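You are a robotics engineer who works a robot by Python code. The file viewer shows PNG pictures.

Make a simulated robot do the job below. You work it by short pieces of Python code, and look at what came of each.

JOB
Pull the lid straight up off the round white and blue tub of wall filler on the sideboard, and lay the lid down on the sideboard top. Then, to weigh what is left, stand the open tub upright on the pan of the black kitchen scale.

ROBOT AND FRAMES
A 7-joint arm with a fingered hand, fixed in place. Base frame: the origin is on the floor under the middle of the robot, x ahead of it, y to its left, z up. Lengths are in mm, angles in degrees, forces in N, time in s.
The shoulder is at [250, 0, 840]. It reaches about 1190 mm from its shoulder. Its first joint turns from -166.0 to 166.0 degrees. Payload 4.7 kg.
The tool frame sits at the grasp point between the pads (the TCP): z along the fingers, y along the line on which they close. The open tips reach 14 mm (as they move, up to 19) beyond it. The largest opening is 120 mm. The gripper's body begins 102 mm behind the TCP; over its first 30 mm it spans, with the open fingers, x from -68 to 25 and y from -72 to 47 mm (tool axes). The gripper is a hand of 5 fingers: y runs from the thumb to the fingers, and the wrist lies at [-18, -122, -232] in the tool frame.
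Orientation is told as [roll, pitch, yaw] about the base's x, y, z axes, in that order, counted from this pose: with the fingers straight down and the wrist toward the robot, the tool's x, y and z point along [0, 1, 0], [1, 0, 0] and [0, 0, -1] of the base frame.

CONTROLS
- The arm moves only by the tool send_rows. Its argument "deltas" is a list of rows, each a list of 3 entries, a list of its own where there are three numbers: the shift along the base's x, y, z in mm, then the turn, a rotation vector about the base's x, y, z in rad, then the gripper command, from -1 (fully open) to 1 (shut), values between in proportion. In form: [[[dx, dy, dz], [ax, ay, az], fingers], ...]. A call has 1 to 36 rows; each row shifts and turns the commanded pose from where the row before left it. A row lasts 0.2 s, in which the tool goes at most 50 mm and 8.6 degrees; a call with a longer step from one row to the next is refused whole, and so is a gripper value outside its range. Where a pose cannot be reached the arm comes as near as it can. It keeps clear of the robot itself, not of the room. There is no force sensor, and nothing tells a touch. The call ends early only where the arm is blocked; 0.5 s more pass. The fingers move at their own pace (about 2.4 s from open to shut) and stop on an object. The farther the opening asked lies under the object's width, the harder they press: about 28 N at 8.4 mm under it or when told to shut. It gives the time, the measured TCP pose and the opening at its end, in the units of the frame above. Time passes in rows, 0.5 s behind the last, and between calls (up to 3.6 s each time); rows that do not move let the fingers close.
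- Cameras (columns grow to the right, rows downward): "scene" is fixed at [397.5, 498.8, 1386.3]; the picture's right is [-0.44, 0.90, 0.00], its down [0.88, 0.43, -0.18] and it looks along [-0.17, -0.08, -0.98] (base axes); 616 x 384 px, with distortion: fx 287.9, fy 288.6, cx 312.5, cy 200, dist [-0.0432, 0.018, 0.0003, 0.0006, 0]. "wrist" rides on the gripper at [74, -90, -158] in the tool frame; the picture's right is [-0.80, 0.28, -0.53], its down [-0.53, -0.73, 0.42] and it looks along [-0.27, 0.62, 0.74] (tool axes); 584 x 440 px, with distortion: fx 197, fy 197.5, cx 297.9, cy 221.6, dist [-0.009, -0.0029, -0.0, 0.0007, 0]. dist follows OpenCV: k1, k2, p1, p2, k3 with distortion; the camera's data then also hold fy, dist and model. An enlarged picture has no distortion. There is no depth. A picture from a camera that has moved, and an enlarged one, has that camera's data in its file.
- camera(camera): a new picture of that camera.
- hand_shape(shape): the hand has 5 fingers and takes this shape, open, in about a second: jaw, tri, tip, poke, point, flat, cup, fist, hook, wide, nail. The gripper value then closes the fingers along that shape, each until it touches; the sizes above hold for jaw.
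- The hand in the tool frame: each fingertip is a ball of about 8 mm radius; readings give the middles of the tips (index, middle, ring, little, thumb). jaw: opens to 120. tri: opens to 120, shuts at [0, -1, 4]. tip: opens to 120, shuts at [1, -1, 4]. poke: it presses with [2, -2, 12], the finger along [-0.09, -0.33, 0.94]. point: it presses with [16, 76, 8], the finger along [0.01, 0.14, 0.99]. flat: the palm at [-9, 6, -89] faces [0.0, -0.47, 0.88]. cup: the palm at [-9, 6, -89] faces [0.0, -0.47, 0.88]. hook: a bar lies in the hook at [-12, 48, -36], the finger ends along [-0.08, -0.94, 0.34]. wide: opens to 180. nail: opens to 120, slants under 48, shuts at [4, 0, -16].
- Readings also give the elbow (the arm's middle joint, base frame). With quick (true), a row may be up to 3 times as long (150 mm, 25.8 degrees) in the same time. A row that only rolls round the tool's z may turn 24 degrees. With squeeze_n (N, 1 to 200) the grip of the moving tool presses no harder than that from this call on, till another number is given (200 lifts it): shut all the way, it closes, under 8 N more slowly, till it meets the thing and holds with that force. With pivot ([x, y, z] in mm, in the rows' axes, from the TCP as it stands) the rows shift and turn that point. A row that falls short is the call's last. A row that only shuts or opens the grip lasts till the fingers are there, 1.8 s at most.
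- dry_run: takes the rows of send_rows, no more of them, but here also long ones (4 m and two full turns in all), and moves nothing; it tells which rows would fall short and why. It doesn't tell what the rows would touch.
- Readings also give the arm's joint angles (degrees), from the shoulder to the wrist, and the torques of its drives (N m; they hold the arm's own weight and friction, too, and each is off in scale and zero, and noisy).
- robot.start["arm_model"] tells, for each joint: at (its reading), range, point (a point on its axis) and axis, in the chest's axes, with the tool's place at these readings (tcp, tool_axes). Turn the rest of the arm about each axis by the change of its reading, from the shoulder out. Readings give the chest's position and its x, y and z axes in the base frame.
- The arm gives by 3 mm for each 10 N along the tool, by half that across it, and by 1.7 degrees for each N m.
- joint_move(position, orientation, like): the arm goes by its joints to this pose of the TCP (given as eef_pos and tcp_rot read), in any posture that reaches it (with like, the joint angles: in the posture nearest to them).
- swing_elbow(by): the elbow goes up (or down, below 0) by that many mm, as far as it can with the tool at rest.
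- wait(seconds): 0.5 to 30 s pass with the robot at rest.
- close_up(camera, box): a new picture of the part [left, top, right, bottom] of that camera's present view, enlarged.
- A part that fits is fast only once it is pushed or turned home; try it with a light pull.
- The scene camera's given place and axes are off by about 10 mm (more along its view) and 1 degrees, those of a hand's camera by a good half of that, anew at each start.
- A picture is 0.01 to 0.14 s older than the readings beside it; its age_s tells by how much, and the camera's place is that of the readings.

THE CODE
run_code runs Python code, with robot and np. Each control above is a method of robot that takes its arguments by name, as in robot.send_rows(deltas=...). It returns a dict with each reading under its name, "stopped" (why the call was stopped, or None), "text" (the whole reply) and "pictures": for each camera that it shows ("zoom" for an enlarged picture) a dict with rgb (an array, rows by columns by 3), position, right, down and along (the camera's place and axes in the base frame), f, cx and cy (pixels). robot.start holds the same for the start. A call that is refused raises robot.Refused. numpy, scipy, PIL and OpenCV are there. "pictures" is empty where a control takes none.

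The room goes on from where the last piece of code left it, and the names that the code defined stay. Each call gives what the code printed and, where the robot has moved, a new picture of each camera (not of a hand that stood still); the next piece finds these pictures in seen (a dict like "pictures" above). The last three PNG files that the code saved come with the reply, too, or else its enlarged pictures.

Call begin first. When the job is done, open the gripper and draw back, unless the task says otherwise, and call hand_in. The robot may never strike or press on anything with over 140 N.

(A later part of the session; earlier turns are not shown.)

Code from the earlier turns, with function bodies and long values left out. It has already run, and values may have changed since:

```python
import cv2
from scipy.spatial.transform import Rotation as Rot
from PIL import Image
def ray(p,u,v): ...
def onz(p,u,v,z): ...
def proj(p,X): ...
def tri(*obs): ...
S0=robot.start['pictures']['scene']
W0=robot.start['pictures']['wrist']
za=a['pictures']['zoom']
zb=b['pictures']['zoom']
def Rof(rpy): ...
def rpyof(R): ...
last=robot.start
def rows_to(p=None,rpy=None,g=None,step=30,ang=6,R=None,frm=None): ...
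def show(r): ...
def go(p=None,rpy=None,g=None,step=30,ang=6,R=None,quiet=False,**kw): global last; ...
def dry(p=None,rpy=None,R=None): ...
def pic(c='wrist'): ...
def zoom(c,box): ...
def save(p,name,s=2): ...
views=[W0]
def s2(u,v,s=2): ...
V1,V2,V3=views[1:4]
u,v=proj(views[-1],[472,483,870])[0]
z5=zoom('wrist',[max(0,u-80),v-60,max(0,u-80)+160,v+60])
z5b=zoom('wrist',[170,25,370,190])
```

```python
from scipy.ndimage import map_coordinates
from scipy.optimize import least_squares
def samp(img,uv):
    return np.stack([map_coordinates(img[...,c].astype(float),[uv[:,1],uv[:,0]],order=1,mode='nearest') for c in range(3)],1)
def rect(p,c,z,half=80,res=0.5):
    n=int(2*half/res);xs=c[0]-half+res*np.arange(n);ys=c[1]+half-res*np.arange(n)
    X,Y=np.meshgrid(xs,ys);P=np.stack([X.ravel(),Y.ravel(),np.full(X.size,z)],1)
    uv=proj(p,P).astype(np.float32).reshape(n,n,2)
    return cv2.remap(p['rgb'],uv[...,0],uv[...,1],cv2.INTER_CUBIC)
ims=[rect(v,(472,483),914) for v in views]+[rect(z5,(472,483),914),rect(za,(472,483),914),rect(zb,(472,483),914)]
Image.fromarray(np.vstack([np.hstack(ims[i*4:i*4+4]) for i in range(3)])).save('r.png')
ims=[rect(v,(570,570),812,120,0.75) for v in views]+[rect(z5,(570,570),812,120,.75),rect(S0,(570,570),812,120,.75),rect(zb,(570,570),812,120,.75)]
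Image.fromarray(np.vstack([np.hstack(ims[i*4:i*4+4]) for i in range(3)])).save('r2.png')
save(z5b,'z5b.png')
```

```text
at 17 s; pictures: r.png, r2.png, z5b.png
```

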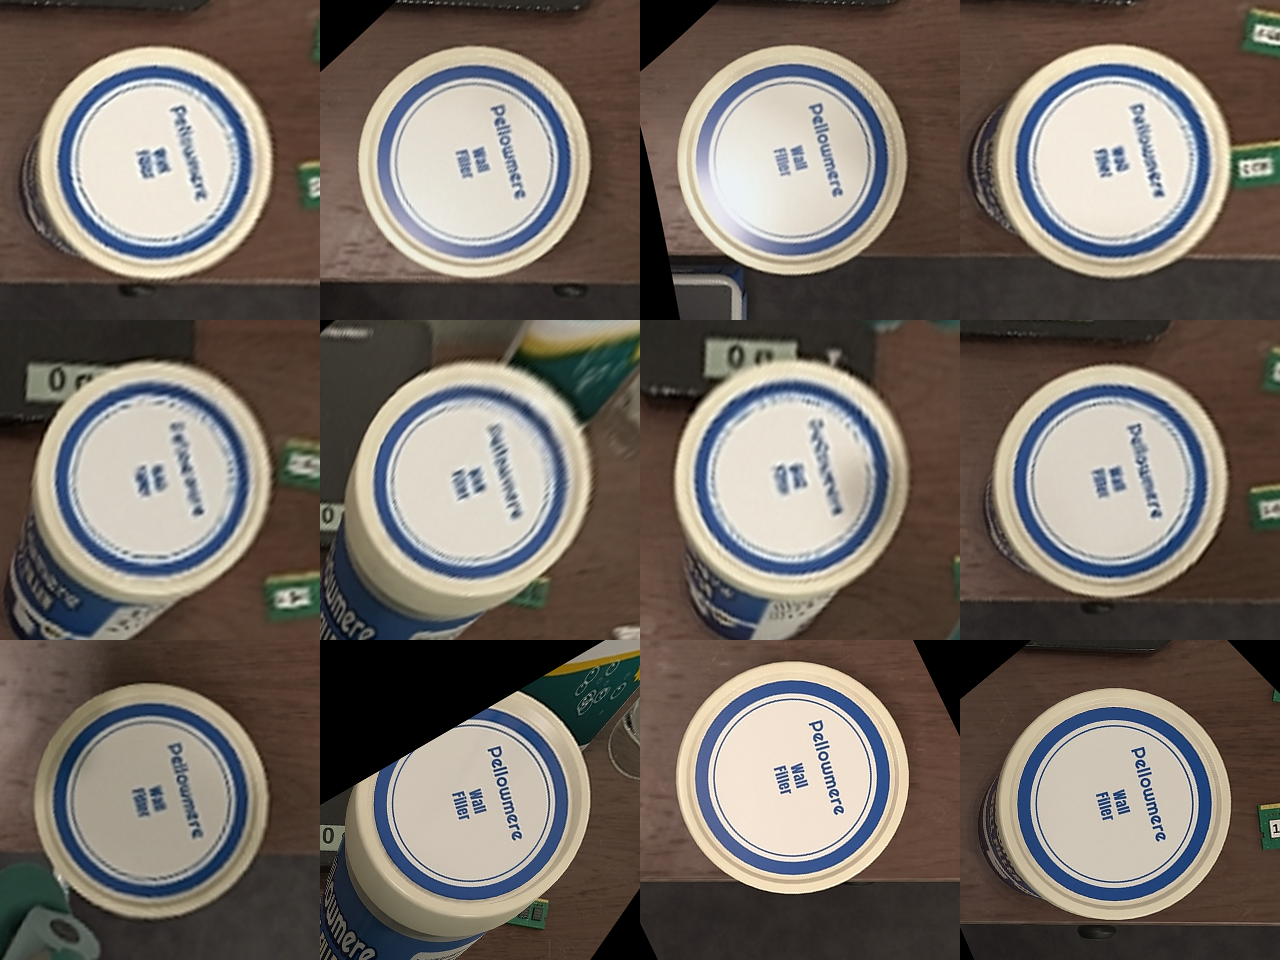

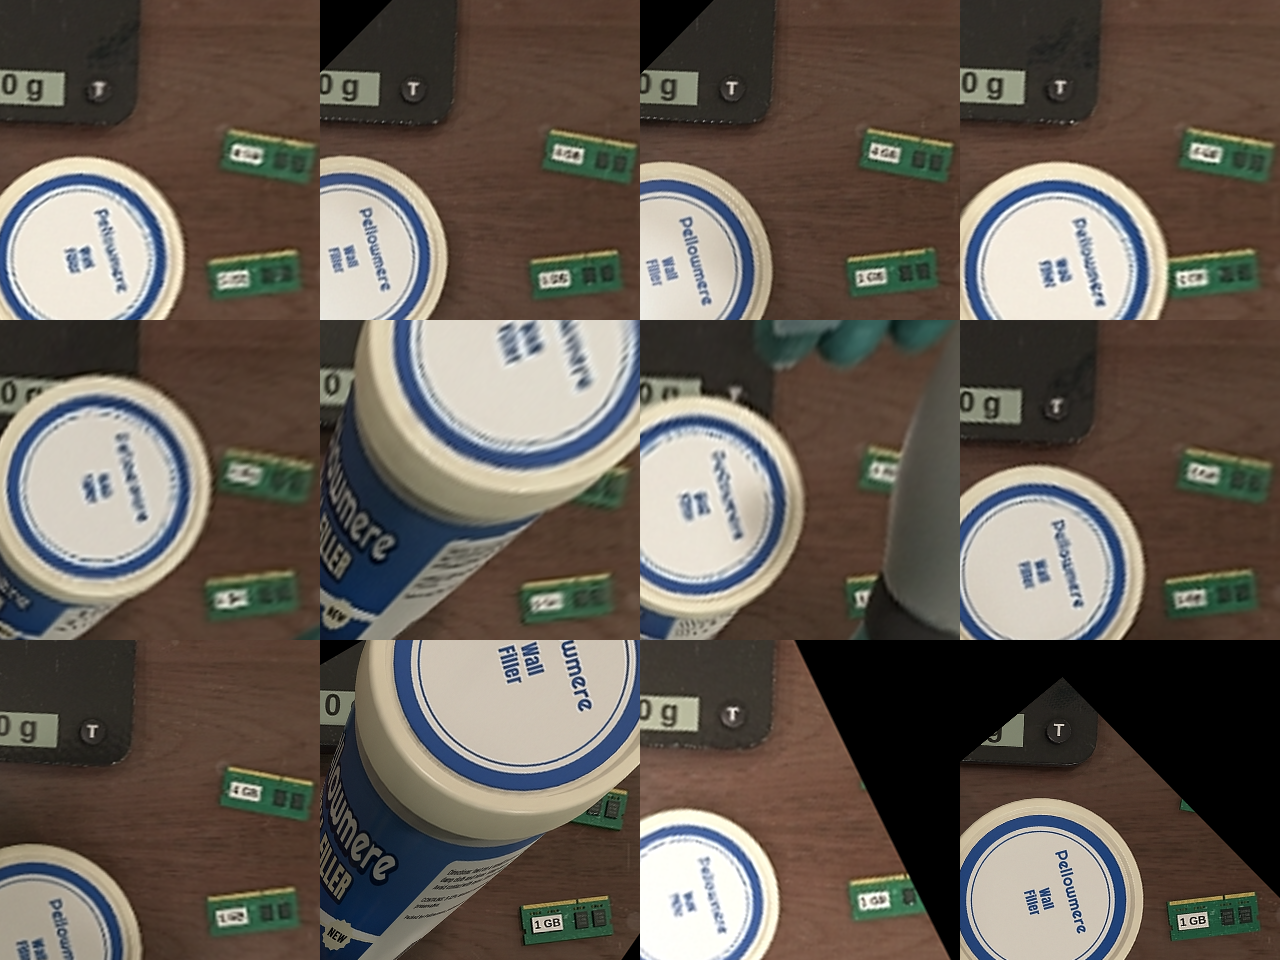

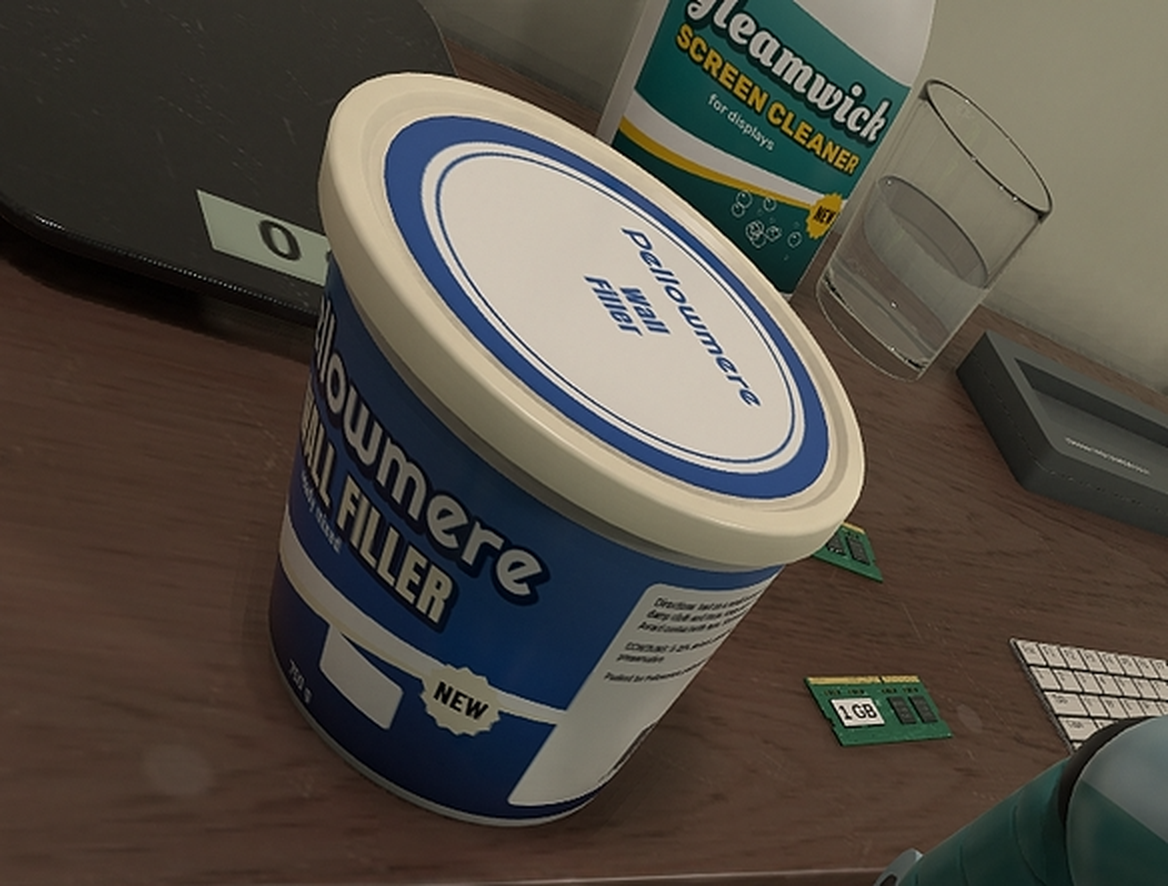

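```python
def gray(im): 
    return cv2.GaussianBlur(im[...,0].astype(np.float32),(0,0),1.5)
def match(ref,p,X,half,srch=12,res=0.5):
    T=gray(rect(ref,X[:2],X[2],half,res));I=gray(rect(p,X[:2],X[2],half+srch,res))
    m=cv2.matchTemplate(I,T,cv2.TM_CCOEFF_NORMED);_,sc,_,(j,i)=cv2.minMaxLoc(m)
    if not(0<i<m.shape[0]-1 and 0<j<m.shape[1]-1): return None,0
    dj=(m[i,j-1]-m[i,j+1])/(2*(m[i,j-1]-2*m[i,j]+m[i,j+1]));di=(m[i-1,j]-m[i+1,j])/(2*(m[i-1,j]-2*m[i,j]+m[i+1,j]))
    Y=np.array([X[0]+(j+dj)*res-srch,X[1]-(i+di)*res+srch,X[2]])
    return proj(p,Y)[0],sc
allv=views+[z5b,zb]
feats={'lid':(zb,[470,483,914],42),'ram1':(views[2],[640,483,811],20),'ram2':(views[2],[645,574,812],20),'lcd':(views[7],[465,621,823],22),'T':(views[2],[518,618,825],10),'kbd':(views[8],[740,470,820],25)}
obs=[]
for k,(ref,X,h) in feats.items():
    out=[]
    for i,v in enumerate(allv):
        uv,sc=match(ref,v,np.array(X,float),h)
        out.append(round(sc,2))
        if sc>0.85: obs.append((k,i,uv))
    print(k,out)
def cor(p,m):
    # m: rot vec (camera frame), shift (camera frame)
    Rc=np.stack([p['right'],p['down'],p['along']],1)
    Rn=Rc@Rot.from_rotvec(m[:3]).as_matrix()
    q=dict(p);q.update(right=Rn[:,0],down=Rn[:,1],along=Rn[:,2],position=np.array(p['position'])+Rc@m[3:6]);return q
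names=[k for k in feats if sum(o[0]==k for o in obs)>=3]
def res(x):
    m=x[:6];P=x[6:].reshape(-1,3);r=[]
    for k,i,uv in obs:
        if k in names:
            q=cor(allv[i],m);r+=list((proj(q,P[names.index(k)])[0]-uv)*197/q['f']/0.5)
    r+=list(m[:3]/np.radians(0.5))+list(m[3:]/4)
    return np.array(r)
x0=np.r_[np.zeros(6),np.concatenate([feats[k][1] for k in names])]
s=least_squares(res,x0,loss='soft_l1',x_scale='jac')
M=s.x[:6];print(np.degrees(M[:3]),M[3:],np.sqrt(np.mean(s.fun**2)),np.sqrt(np.mean(res(x0)**2)))
for k,P in zip(names,s.x[6:].reshape(-1,3)):print(k,P)
cov=np.linalg.inv(s.jac.T@s.jac);print(np.sqrt(np.diag(cov)))
```

```text
lid [0.98, 0.95, 0.84, 0.99, 0.97, 0.97, 0.96, 0.99, 0.97, 0.99, 1.0]
ram1 [0.98, 0.99, 1.0, 0.98, 0.93, 0.95, 0, 0.97, 0.98, 0.94, 0.97]
ram2 [0.98, 0.99, 1.0, 0.98, 0.91, 0.53, 0.84, 0.96, 0.98, 0.53, 0]
lcd [1.0, 0.92, 0.86, 0.99, 0.53, 0.61, 0, 1.0, 0.98, 0.6, 0.32]
T [0.96, 1.0, 1.0, 0.98, 0.4, 0, 0, 0.96, 0.99, 0.19, 0.98]
kbd [0.96, 0.97, 0.97, 0.96, 0, 0, 0.49, 0, 1.0, 0, 0]
[-0.24 -0.72 -0.26] [ 2.32 -0.93  2.17] 0.761257811026593 1.7851561210344353
lid [468.56 484.37 911.93]
ram1 [642.39 484.   803.27]
ram2 [648.01 577.67 802.72]
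lcd [464.15 622.93 818.5 ]
T [516.78 619.68 822.16]
kbd [750.37 469.67 802.32]
[0.   0.   0.   2.66 2.2  3.58 0.62 0.57 4.76 0.95 0.76 4.93 1.42 1.05 5.43 0.89 1.08 5.12 0.93 1.12 5.17 2.93 1.01 6.03]
at 17 s; pictures: none, as the robot has not moved
```

```python
r=go([470,380,1010],[0,0,0],quiet=True)
dry([450,380,980],[35,0,0])
r=go([450,380,980],[35,0,0]);views.append(pic())
dry([450,370,930],[20,-35,0])
r=go([450,370,930],[20,-35,0]);views.append(pic())
r=go([500,370,1000],[0,20,0]);views.append(pic())
for i in (9,10,11): save(views[i],f'v{i}.png')
```

```text
every row is in reach
fingertips at the last pose, as now bent (base frame): [[518.0, 387.0, 980.0], [518.0, 371.0, 968.0], [519.0, 352.0, 961.0], [517.0, 325.0, 968.0], [381.0, 381.0, 977.0]]
t 20.8 pos [450.1, 378.6, 979.6] rot [35.0, 0.1, 0.2] w 119.5 stopped None 
  q [-71.3, -37.3, 21.3, 127.8, -48.2, 34.3, 115.8] tq [0.35, -1.72, -15.5, -15.29, -1.0, -0.79, -0.25] elbow [193.0, -163.0, 1275.8]
every row is in reach
fingertips at the last pose, as now bent (base frame): [[506.0, 377.0, 967.0], [511.0, 358.0, 961.0], [513.0, 338.0, 960.0], [503.0, 313.0, 971.0], [395.0, 370.0, 887.0]]
t 22.7 pos [450.5, 370.5, 931.3] rot [20.1, -35.1, 0.1] w 119.5 stopped None 
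  q [-94.6, -34.4, 37.5, 127.4, -85.6, 70.9, 145.1] tq [-0.36, -3.18, -17.68, -12.83, -1.66, 1.47, -0.12] elbow [257.3, -83.8, 1279.9]
t 25.3 pos [499.3, 368.8, 999.3] rot [-0.1, 20.1, 0.3] w 119.6 stopped None 
  q [-58.5, -14.2, 13.9, 104.0, -15.4, 68.0, 62.9] tq [-0.31, -12.3, -19.82, -15.37, -0.53, -0.28, -0.2] elbow [241.0, -15.9, 1319.6]
at 25 s; pictures: scene, wrist, v9.png, v10.png, v11.png
```

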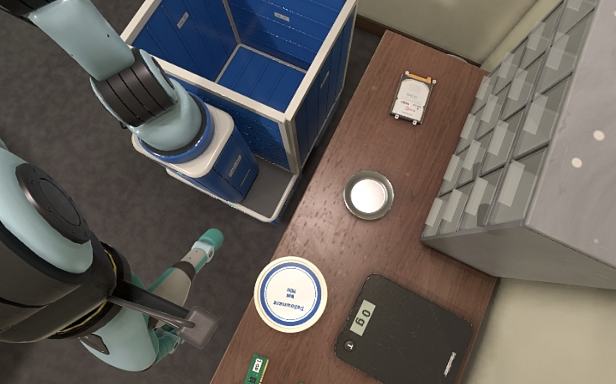

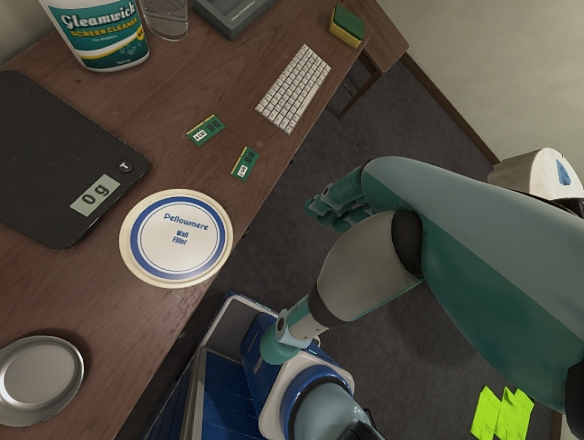

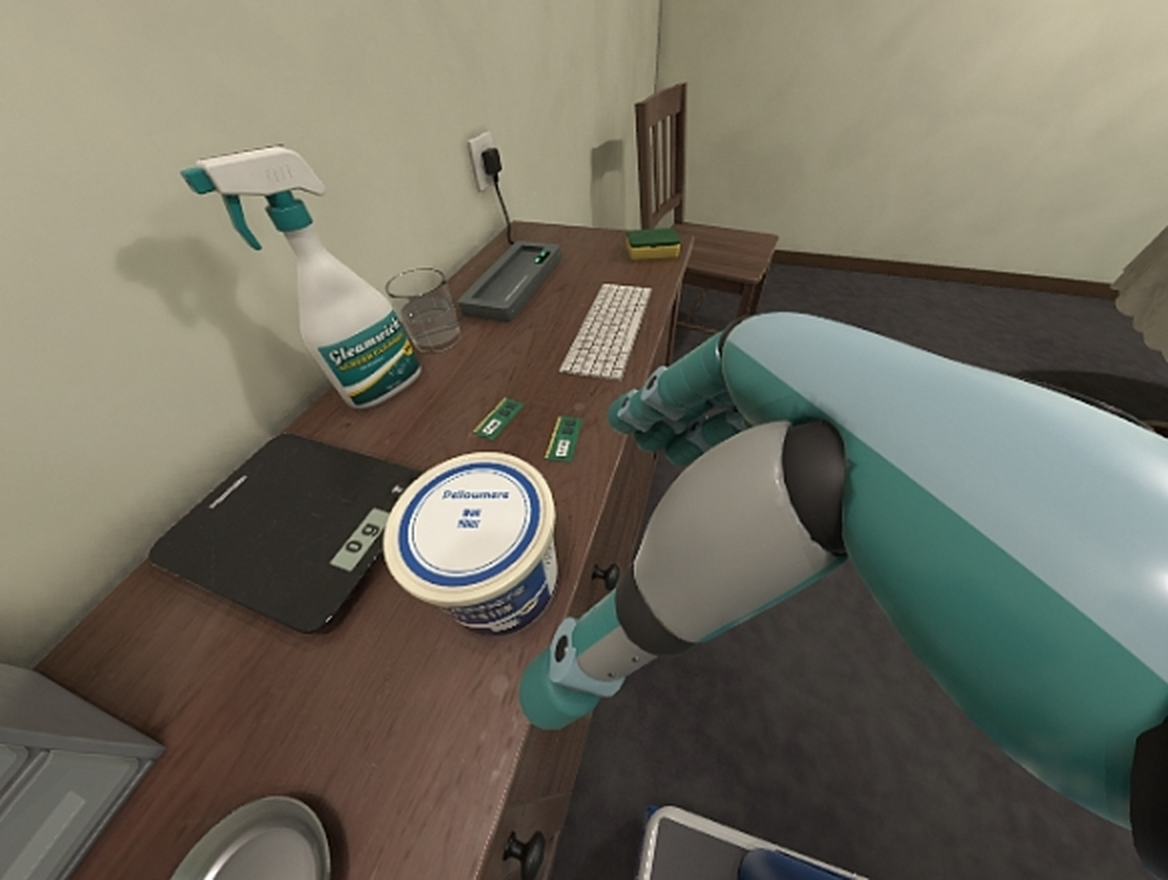

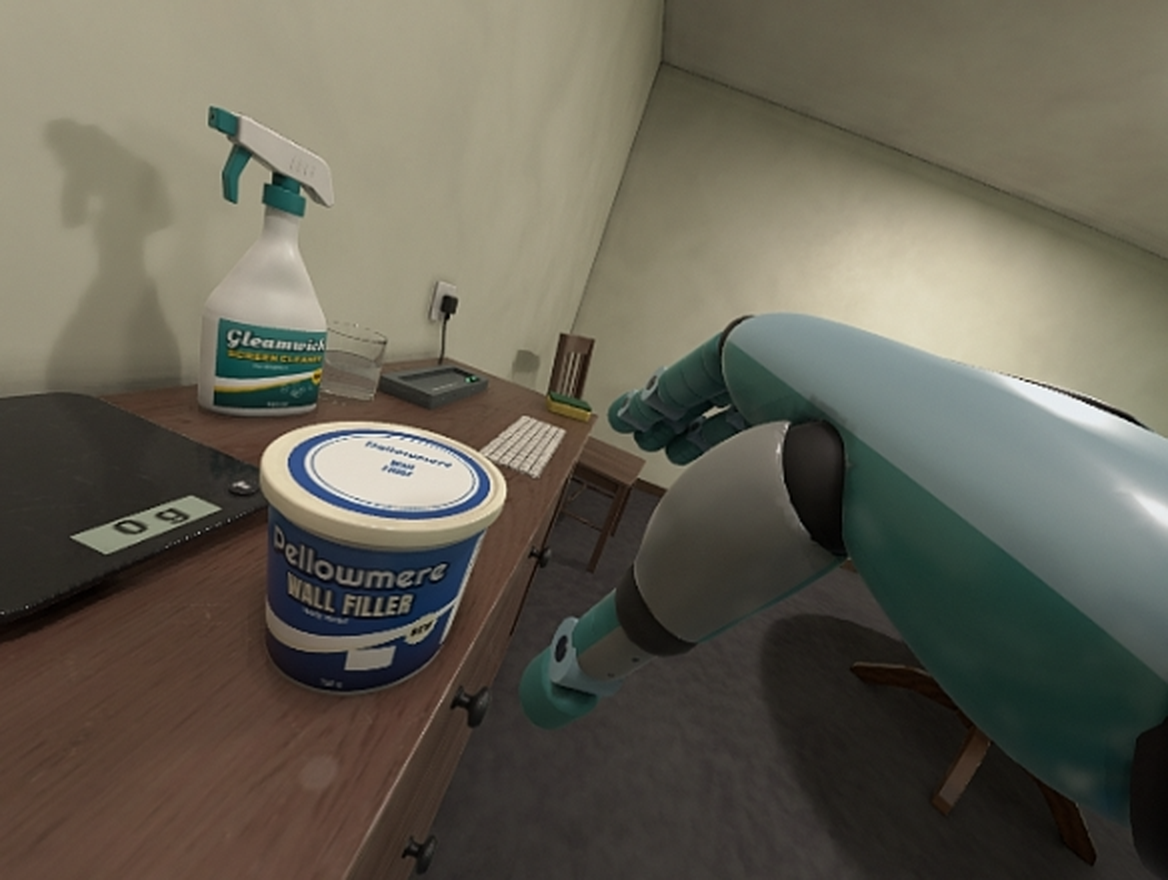

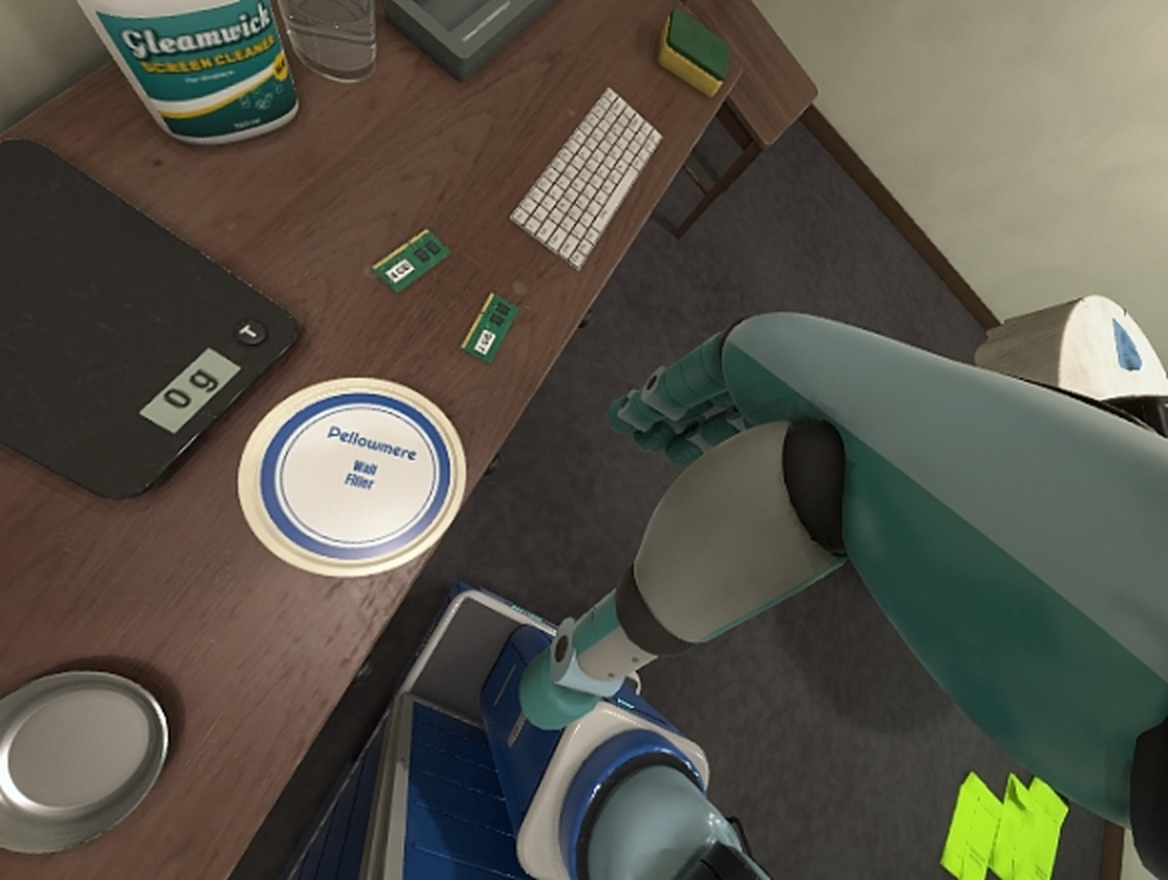

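```python
allv=views+[z5b,zb]
cv=[cor(v,M) for v in allv]
feats={'lid':(13,[468.6,484.4,912],42),'ram1':(2,[642.4,484,803.3],20),'ram2':(2,[648,577.7,803],20),'lcd':(7,[464,623,818.5],22),'T':(2,[516.8,619.7,822],10),'kbd':(8,[750,470,803],25)}
obs=[]
for k,(ref,X,h) in feats.items():
    out=[]
    for i,v in enumerate(cv):
        uv,sc=match(cv[ref],v,np.array(X,float),h)
        out.append(round(sc,2))
        if sc>0.88: obs.append((k,i,uv))
    print(k,out)
names=list(feats)
x0=np.r_[M,np.concatenate([feats[k][1] for k in names])]
s=least_squares(res,x0,loss='soft_l1',x_scale='jac')
M=s.x[:6];print(np.degrees(M[:3]),M[3:],np.sqrt(np.mean(s.fun**2)),np.sqrt(np.mean(res(x0)**2)))
for k,P in zip(names,s.x[6:].reshape(-1,3)):print(k,P)
cov=np.linalg.inv(s.jac.T@s.jac);print(np.sqrt(np.diag(cov)))
cv=[cor(v,M) for v in allv]
LZ=s.x[8]
ims=[rect(cv[i],s.x[6:8],LZ,70,0.25) for i in (13,1,11,12)]
Image.fromarray(np.vstack([np.hstack(ims[i*2:i*2+2]) for i in range(2)])).save('r.png')
```

```text
lid [0.98, 0.95, 0.85, 0.98, 0.97, 0.92, 0.96, 0.98, 0.97, 0.98, 0.97, 0.93, 0.93, 1.0]
ram1 [0.97, 0.98, 1.0, 0.98, 0.92, 0.94, 0, 0.97, 0.98, 0.96, 0, 0.98, 0.93, 0.97]
ram2 [0.98, 0.99, 1.0, 0.98, 0.92, 0, 0.84, 0.96, 0.98, 0.94, 0.45, 0.99, 0, 0]
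lcd [0.99, 0.93, 0.88, 0.99, 0.54, 0.59, 0, 1.0, 0.98, 0.64, 0.99, 0.99, 0.58, 0.34]
T [0.96, 0.99, 1.0, 0.98, 0.4, 0, 0, 0.97, 0.99, 0.64, 0.78, 0.99, 0, 0.98]
kbd [0.96, 0.97, 0.97, 0.96, 0, 0, 0.48, 0, 1.0, 0.95, 0.82, 0.97, 0, 0]
[-0.04 -0.68 -0.38] [1.21 0.63 1.78] 0.8022721979992365 1.1086558737411412
lid [467.05 485.14 910.92]
ram1 [642.66 484.22 802.82]
ram2 [648.18 578.55 802.  ]
lcd [463.54 623.13 818.37]
T [516.27 620.3  820.31]
kbd [749.29 470.75 801.44]
[0.   0.   0.   0.97 1.03 0.8  0.53 0.53 0.67 0.92 0.71 1.25 1.43 1.01 2.26 0.74 0.94 1.1  0.8  1.12 2.14 2.38 0.84 2.71]
at 25 s; pictures: r.png
```

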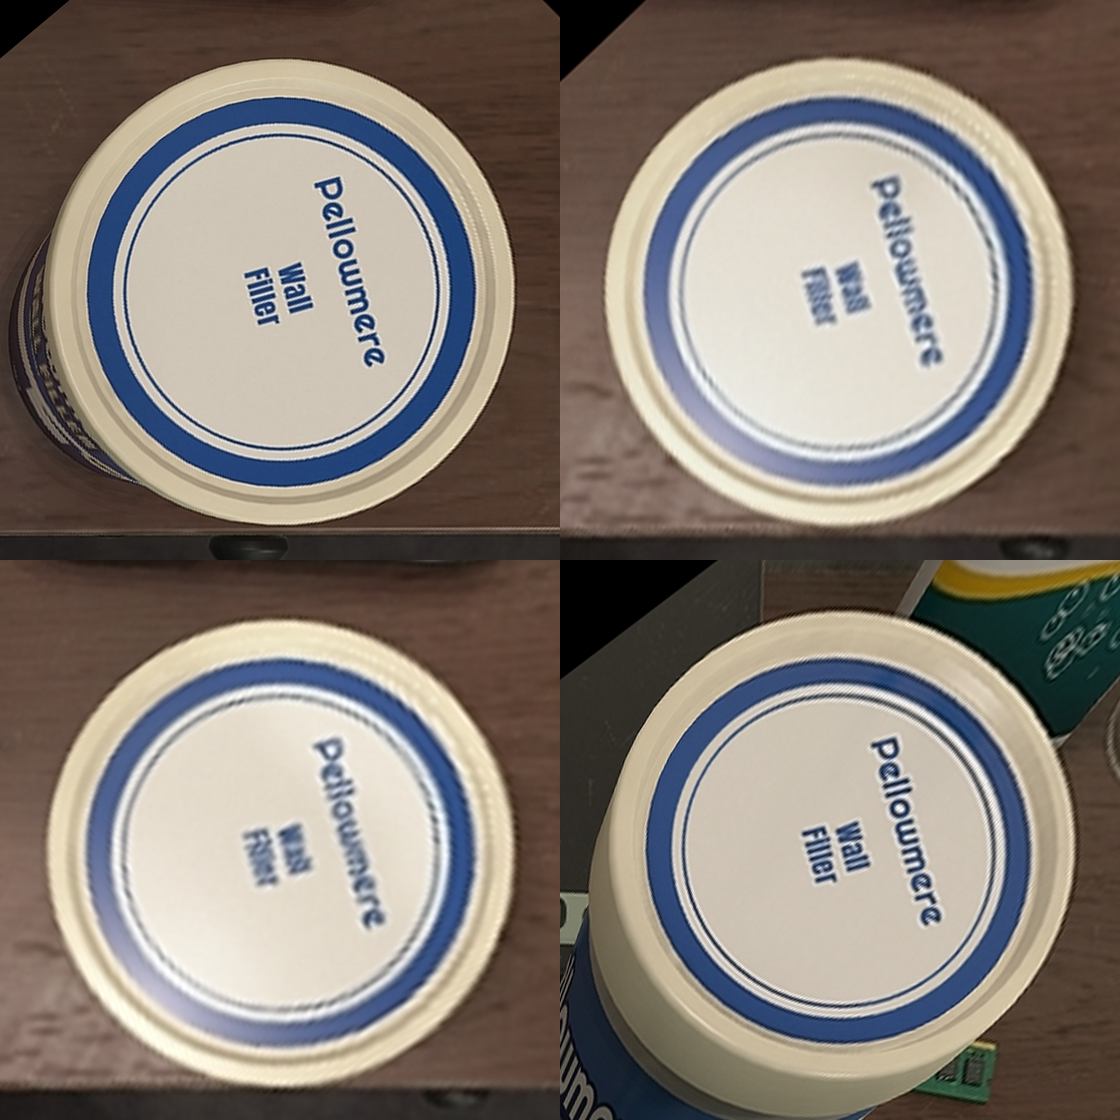

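```python
C=np.array([467.3,482.1])
def overlay(p,circs,name,s=2,pts=(),crop=None):
    im=np.ascontiguousarray(np.array(Image.fromarray(p['rgb']).resize((p['rgb'].shape[1]*s,p['rgb'].shape[0]*s),Image.LANCZOS)))
    t=np.linspace(0,2*np.pi,120)
    cols=[(255,0,0),(0,255,0),(255,255,0),(255,0,255),(0,255,255),(255,128,0)]
    for k,(c,z,r) in enumerate(circs):
        uv=(proj(p,np.stack([c[0]+r*np.cos(t),c[1]+r*np.sin(t),z+0*t],1))+.5)*s-.5
        for u,v in uv: cv2.circle(im,(int(round(u)),int(round(v))),1,cols[k%6],-1)
    for X,r in pts:
        u,v=(proj(p,X)[0]+.5)*s-.5;d=(np.array(X)-p['position'])@p['along']
        cv2.circle(im,(int(u),int(v)),max(2,int(r*p['f']*s/d)),(255,0,0),1)
    if crop: im=im[crop[1]:crop[3],crop[0]:crop[2]]
    Image.fromarray(im).save(name)
overlay(cv[12],[(C,911.5,57.5),(C,901,58),(C,801,45),(C,890,53)],'o1.png')
overlay(cv[10],[(C,911.5,57.5),(C,901,58),(C,801,45),(C,890,53)],'o2.png',s=6,crop=(700,1200,1700,2150))
def tips(r):
    R=Rof(r['tcp_rot']);return np.array(r['eef_pos'])+np.array(r['fingertips'])@R.T
overlay(cv[11],[],'o3.png',s=4,pts=[(X,8) for X in tips(last)],crop=(900,600,1700,1550))
```

```text
at 25 s; pictures: o1.png, o2.png, o3.png
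```

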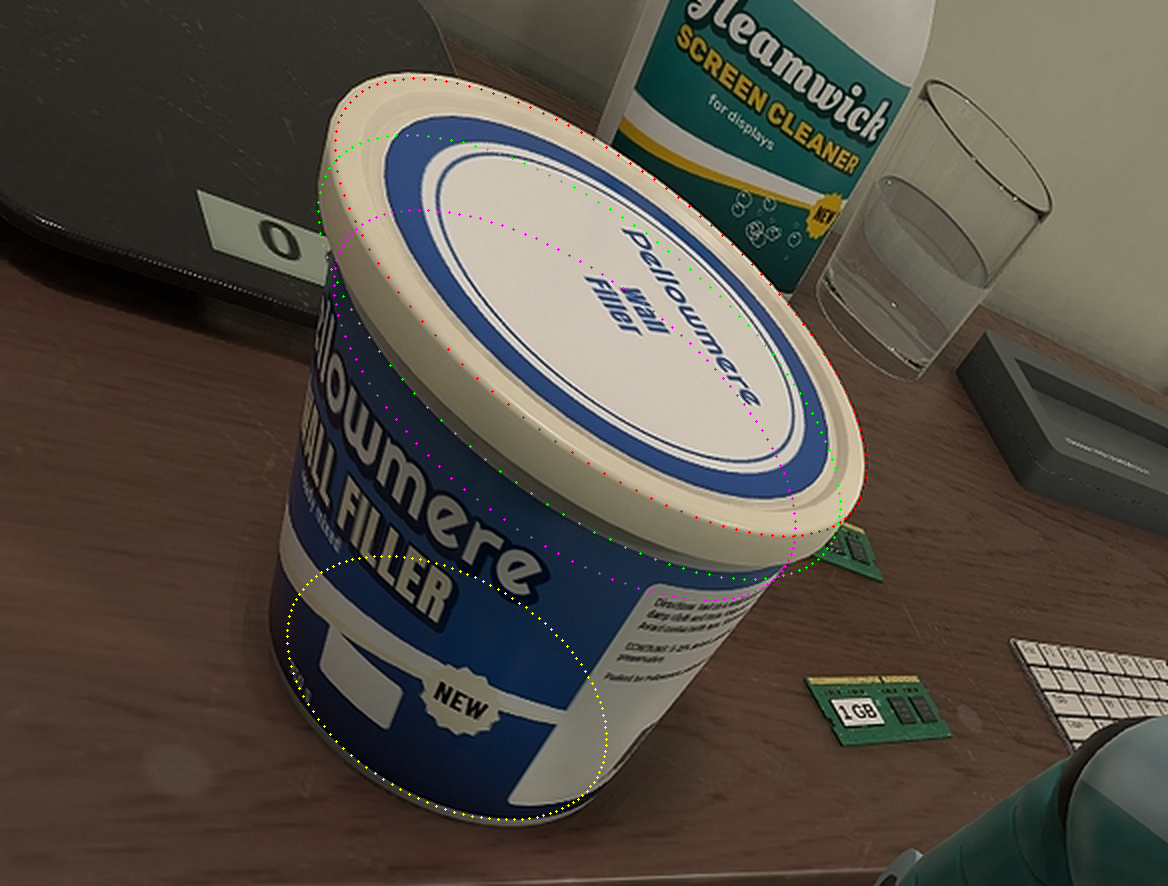

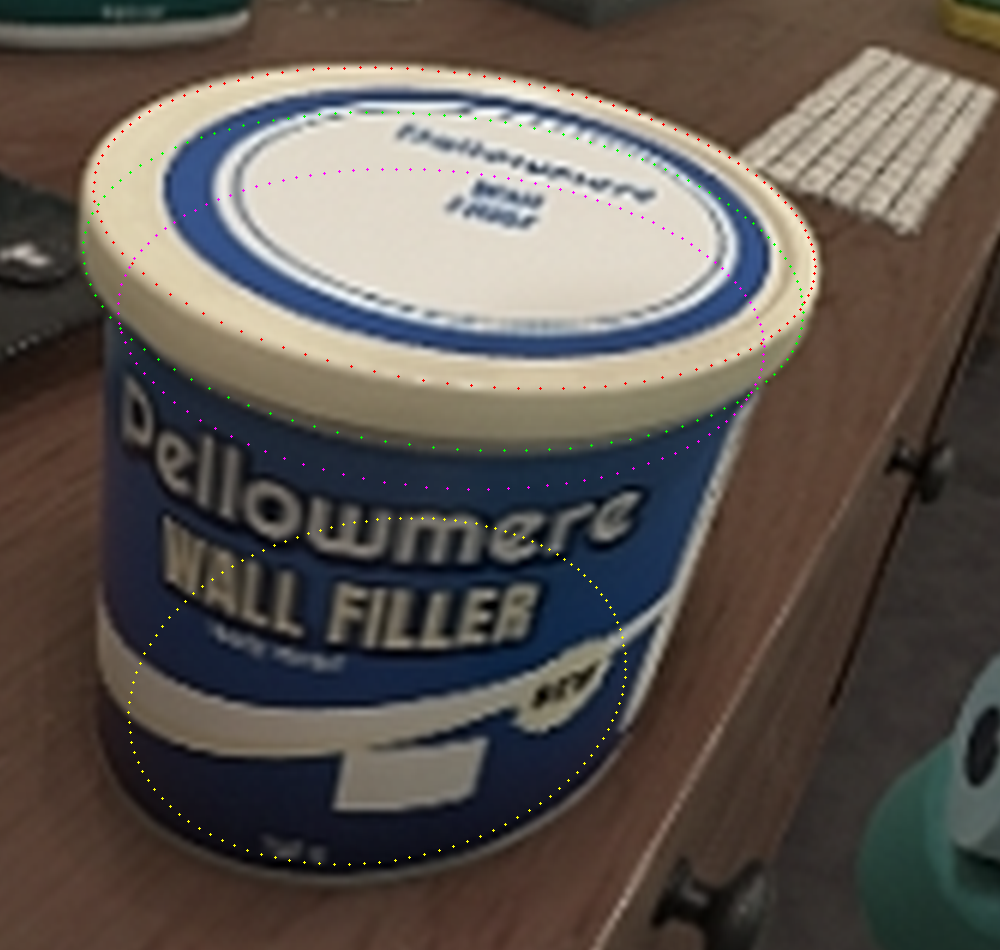

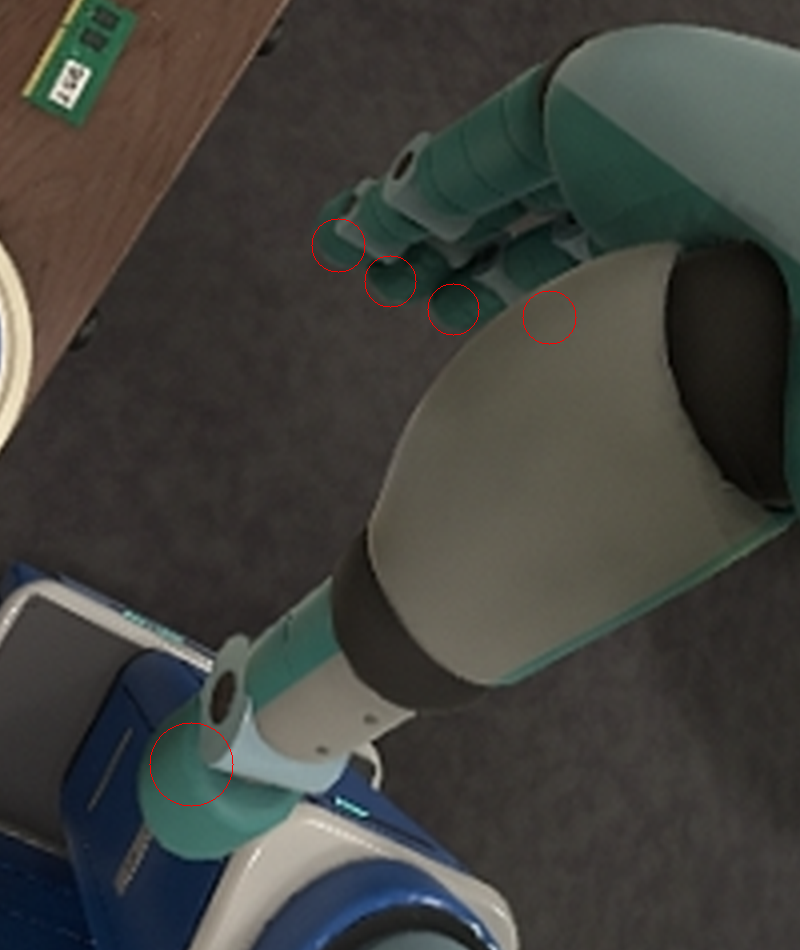

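```python
def tmap(p,z,x0=0,x1=900,y0=380,y1=880,res=0.8):
    xs=np.arange(x0,x1,res);ys=np.arange(y1,y0,-res)
    X,Y=np.meshgrid(xs,ys);P=np.stack([X.ravel(),Y.ravel(),np.full(X.size,z)],1)
    uv=proj(p,P).astype(np.float32).reshape(len(ys),len(xs),2)
    im=cv2.remap(p['rgb'],uv[...,0],uv[...,1],cv2.INTER_CUBIC)
    for x in range(int(np.ceil(x0/100))*100,x1,100):
        cv2.line(im,(int((x-x0)/res),0),(int((x-x0)/res),im.shape[0]),(255,255,0),1);cv2.putText(im,str(x),(int((x-x0)/res)+2,12),0,.45,(255,255,0))
    for y in range(int(np.ceil(y0/100))*100,y1,100):
        cv2.line(im,(0,int((y1-y)/res)),(im.shape[1],int((y1-y)/res)),(255,255,0),1);cv2.putText(im,str(y),(2,int((y1-y)/res)-2),0,.45,(255,255,0))
    return im
Image.fromarray(np.vstack([tmap(cv[6],801),tmap(cv[7],801)])).save('m.png')
r=go([480,350,1000],[0,0,0])
r=robot.hand_shape(shape='wide');print(r['gripper_width'],r['fingertips'])
for g in (-0.8,-0.6,-0.45,-0.3,-0.2,-0.1,0.1,-1):
    r=go(g=g,quiet=True);print(g,r['gripper_width'],r['fingertips'])
```

```text
t 26.7 pos [480.6, 347.3, 999.8] rot [0.2, -0.1, -0.1] w 119.6 stopped None 
  q [-72.0, -23.1, 16.7, 112.6, -38.8, 66.2, 86.0] tq [-0.31, -8.12, -18.16, -14.81, -1.32, -0.13, -0.16] elbow [226.2, -78.1, 1309.9]
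178.6 [[6.8, 97.3, -17.8], [-13.0, 96.8, -16.8], [-32.9, 94.2, -19.8], [-54.1, 89.7, -42.5], [0.7, -99.5, -18.4]]
-0.8 162.1 [[6.5, 87.7, -9.6], [-13.0, 88.7, -8.9], [-33.4, 89.6, -14.6], [-52.3, 86.4, -38.0], [0.6, -88.6, -9.1]]
-0.6 145.3 [[7.6, 80.3, -3.5], [-13.8, 80.2, -1.9], [-32.4, 82.1, -7.8], [-51.1, 78.2, -30.0], [0.1, -80.6, -3.8]]
-0.45 130.2 [[7.3, 72.4, 0.9], [-12.7, 73.7, 1.4], [-32.0, 74.2, -3.0], [-51.9, 71.8, -25.6], [0.3, -75.3, -0.2]]
-0.3 112.9 [[7.1, 60.7, 6.8], [-13.1, 66.5, 3.7], [-32.1, 68.1, 0.3], [-50.9, 65.7, -20.6], [-0.1, -68.0, 2.9]]
-0.2 107.8 [[5.9, 63.4, 4.6], [-13.5, 62.0, 4.3], [-32.4, 62.9, -0.1], [-50.8, 60.6, -19.8], [0.1, -61.4, 3.3]]
-0.1 96.0 [[6.6, 55.7, 5.3], [-13.4, 57.0, 4.9], [-32.0, 58.6, 0.8], [-51.1, 58.4, -17.6], [-0.1, -54.0, 3.9]]
0.1 80.7 [[7.2, 47.5, 5.7], [-12.8, 49.1, 5.9], [-32.6, 49.1, 0.5], [-50.9, 51.4, -15.2], [0.1, -50.1, 4.2]]
-1 179.7 [[7.2, 98.1, -18.0], [-12.9, 98.6, -17.5], [-32.8, 99.1, -23.0], [-53.9, 92.0, -44.9], [0.0, -100.7, -18.8]]
at 42 s; pictures: scene, wrist, m.png
```

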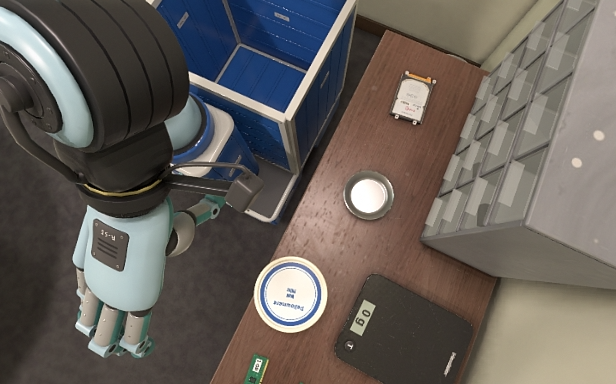

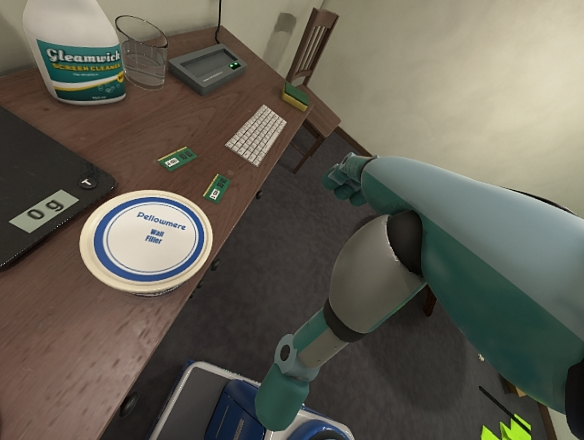

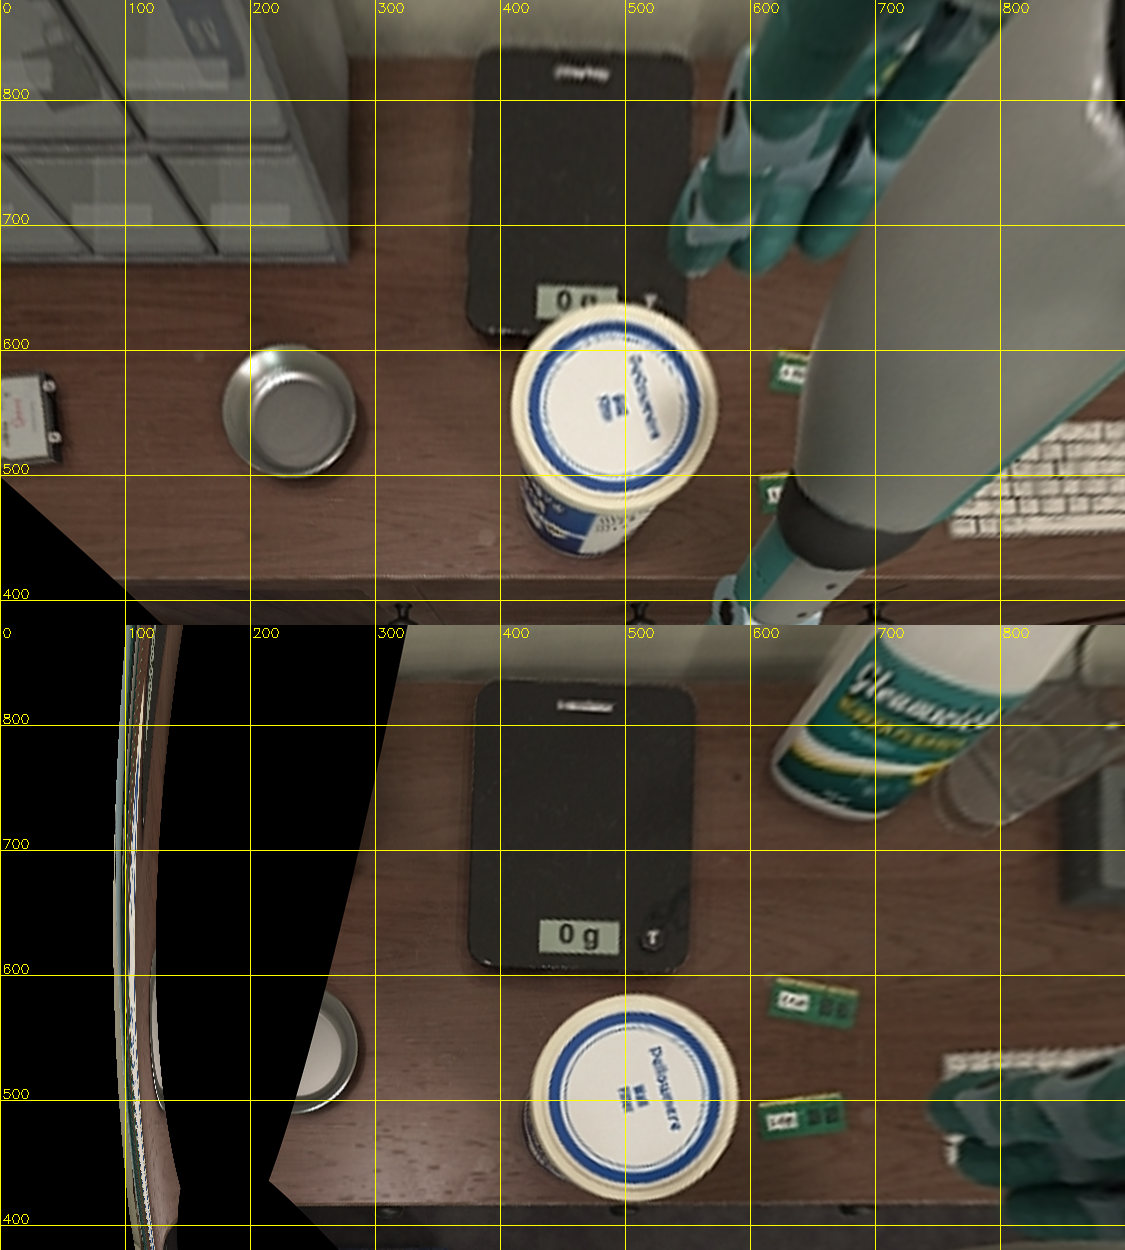

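```python
def wpic(): return cor(pic(),M)
def wzoom(box): return cor(zoom('wrist',box),M)
go([463,400,980],[0,0,90],g=-0.6)
go([463.3,482,950],step=20)
r=robot.wait(seconds=0.5);show(r);last=r;print(tips(r))
p=wpic()
overlay(p,[(C,911.5,57.5)],'o1.png',s=3,pts=[(X,8) for X in tips(r)],crop=(500,400,1400,1250))
```

```text
t 45.6 pos [463.2, 398.9, 981.2] rot [-0.3, 0.1, 89.9] w 143.9 stopped None 
  q [-50.2, -21.5, 17.5, 113.0, 32.3, 45.6, -57.5] tq [-0.62, -8.89, -18.93, -15.81, 1.23, -0.74, -0.22] elbow [211.1, -49.8, 1309.6]
t 47.1 pos [463.7, 480.7, 951.1] rot [-0.2, 0.1, 89.9] w 143.9 stopped None 
  q [-57.2, -13.3, 19.2, 107.4, 31.1, 38.6, -52.5] tq [-0.96, -15.44, -21.4, -15.12, 1.08, -1.03, -0.22] elbow [256.1, 11.2, 1315.1]
t 47.6 pos [463.8, 480.5, 950.9] rot [-0.2, 0.0, 89.9] w 143.9 stopped None 
  q [-57.2, -13.4, 19.3, 107.4, 31.3, 38.5, -52.7] tq [-0.33, -14.71, -21.62, -15.74, 1.03, -1.06, -0.12] elbow [256.1, 11.2, 1315.1]
[[457.43 560.91 952.88]
 [477.23 560.28 953.05]
 [497.02 561.14 958.12]
 [514.83 558.11 981.48]
 [464.14 399.1  955.7 ]]
at 48 s; pictures: scene, wrist, o1.png
```

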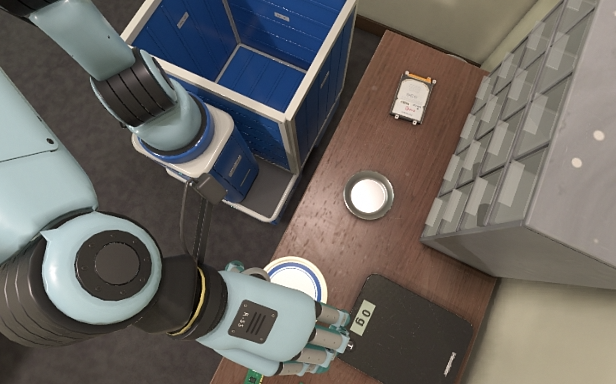

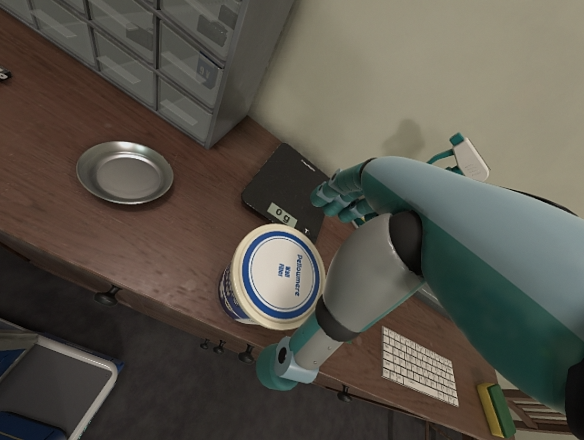

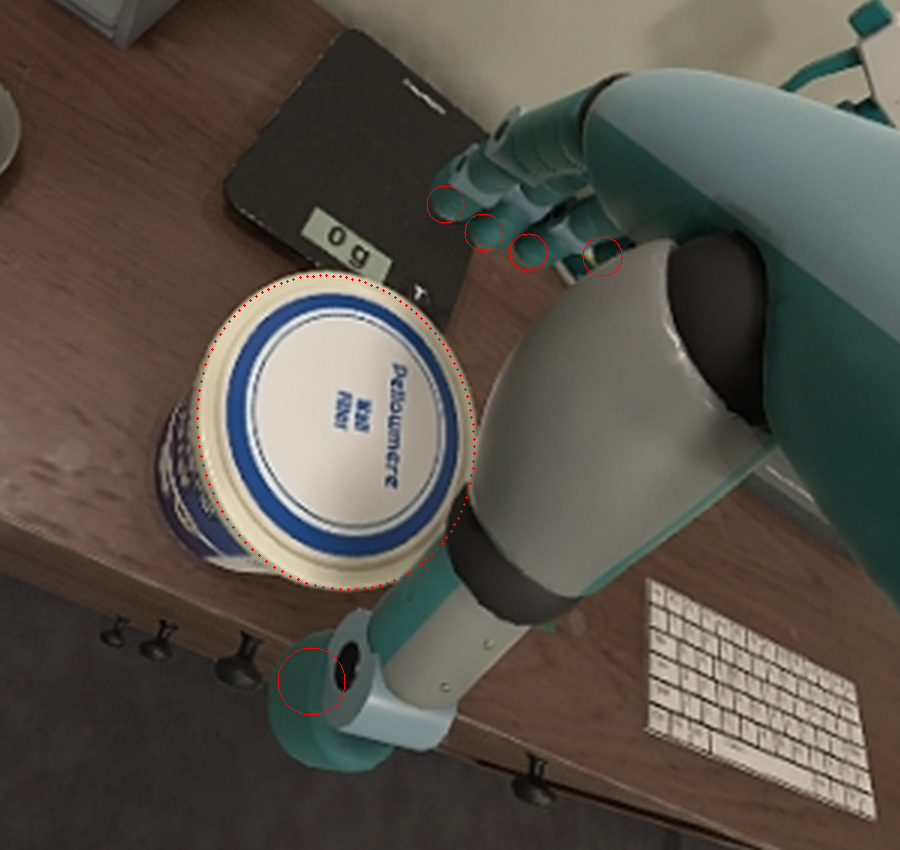

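```python
go([463,483.5,909.5],step=10)
r=go(g=-0.45);print(tips(r))
def rel(r):
    T=tips(r);print('radial',np.linalg.norm(T[:,:2]-C,axis=1),'z',T[:,2])
rel(r)
p=wzoom([200,140,440,400])
overlay(p,[(C,911.5,57.5),(C,903,58)],'o1.png',s=2,pts=[(X,8) for X in tips(r)])
```

```text
t 49.2 pos [464.7, 483.1, 910.8] rot [-0.2, 0.0, 89.8] w 143.9 stopped None 
  q [-57.4, -12.8, 22.4, 108.9, 35.0, 34.0, -57.1] tq [-0.71, -15.52, -21.92, -14.46, 1.07, -0.94, -0.22] elbow [265.1, 24.7, 1311.5]
t 50.5 pos [464.6, 483.0, 910.8] rot [-0.2, -0.1, 89.9] w 129.3 stopped None 
  q [-57.4, -12.8, 22.4, 108.9, 35.0, 34.0, -57.1] tq [-0.38, -15.46, -21.84, -15.14, 0.98, -0.85, -0.16] elbow [265.1, 24.7, 1311.5]
[[457.83 556.81 909.8 ]
 [477.94 556.88 908.88]
 [497.32 557.74 913.34]
 [515.64 555.87 935.91]
 [463.37 407.8  911.06]]
radial [75.31 75.53 81.38 88.2  74.4 ] z [909.8  908.88 913.34 935.91 911.06]
at 51 s; pictures: scene, wrist, o1.png
```

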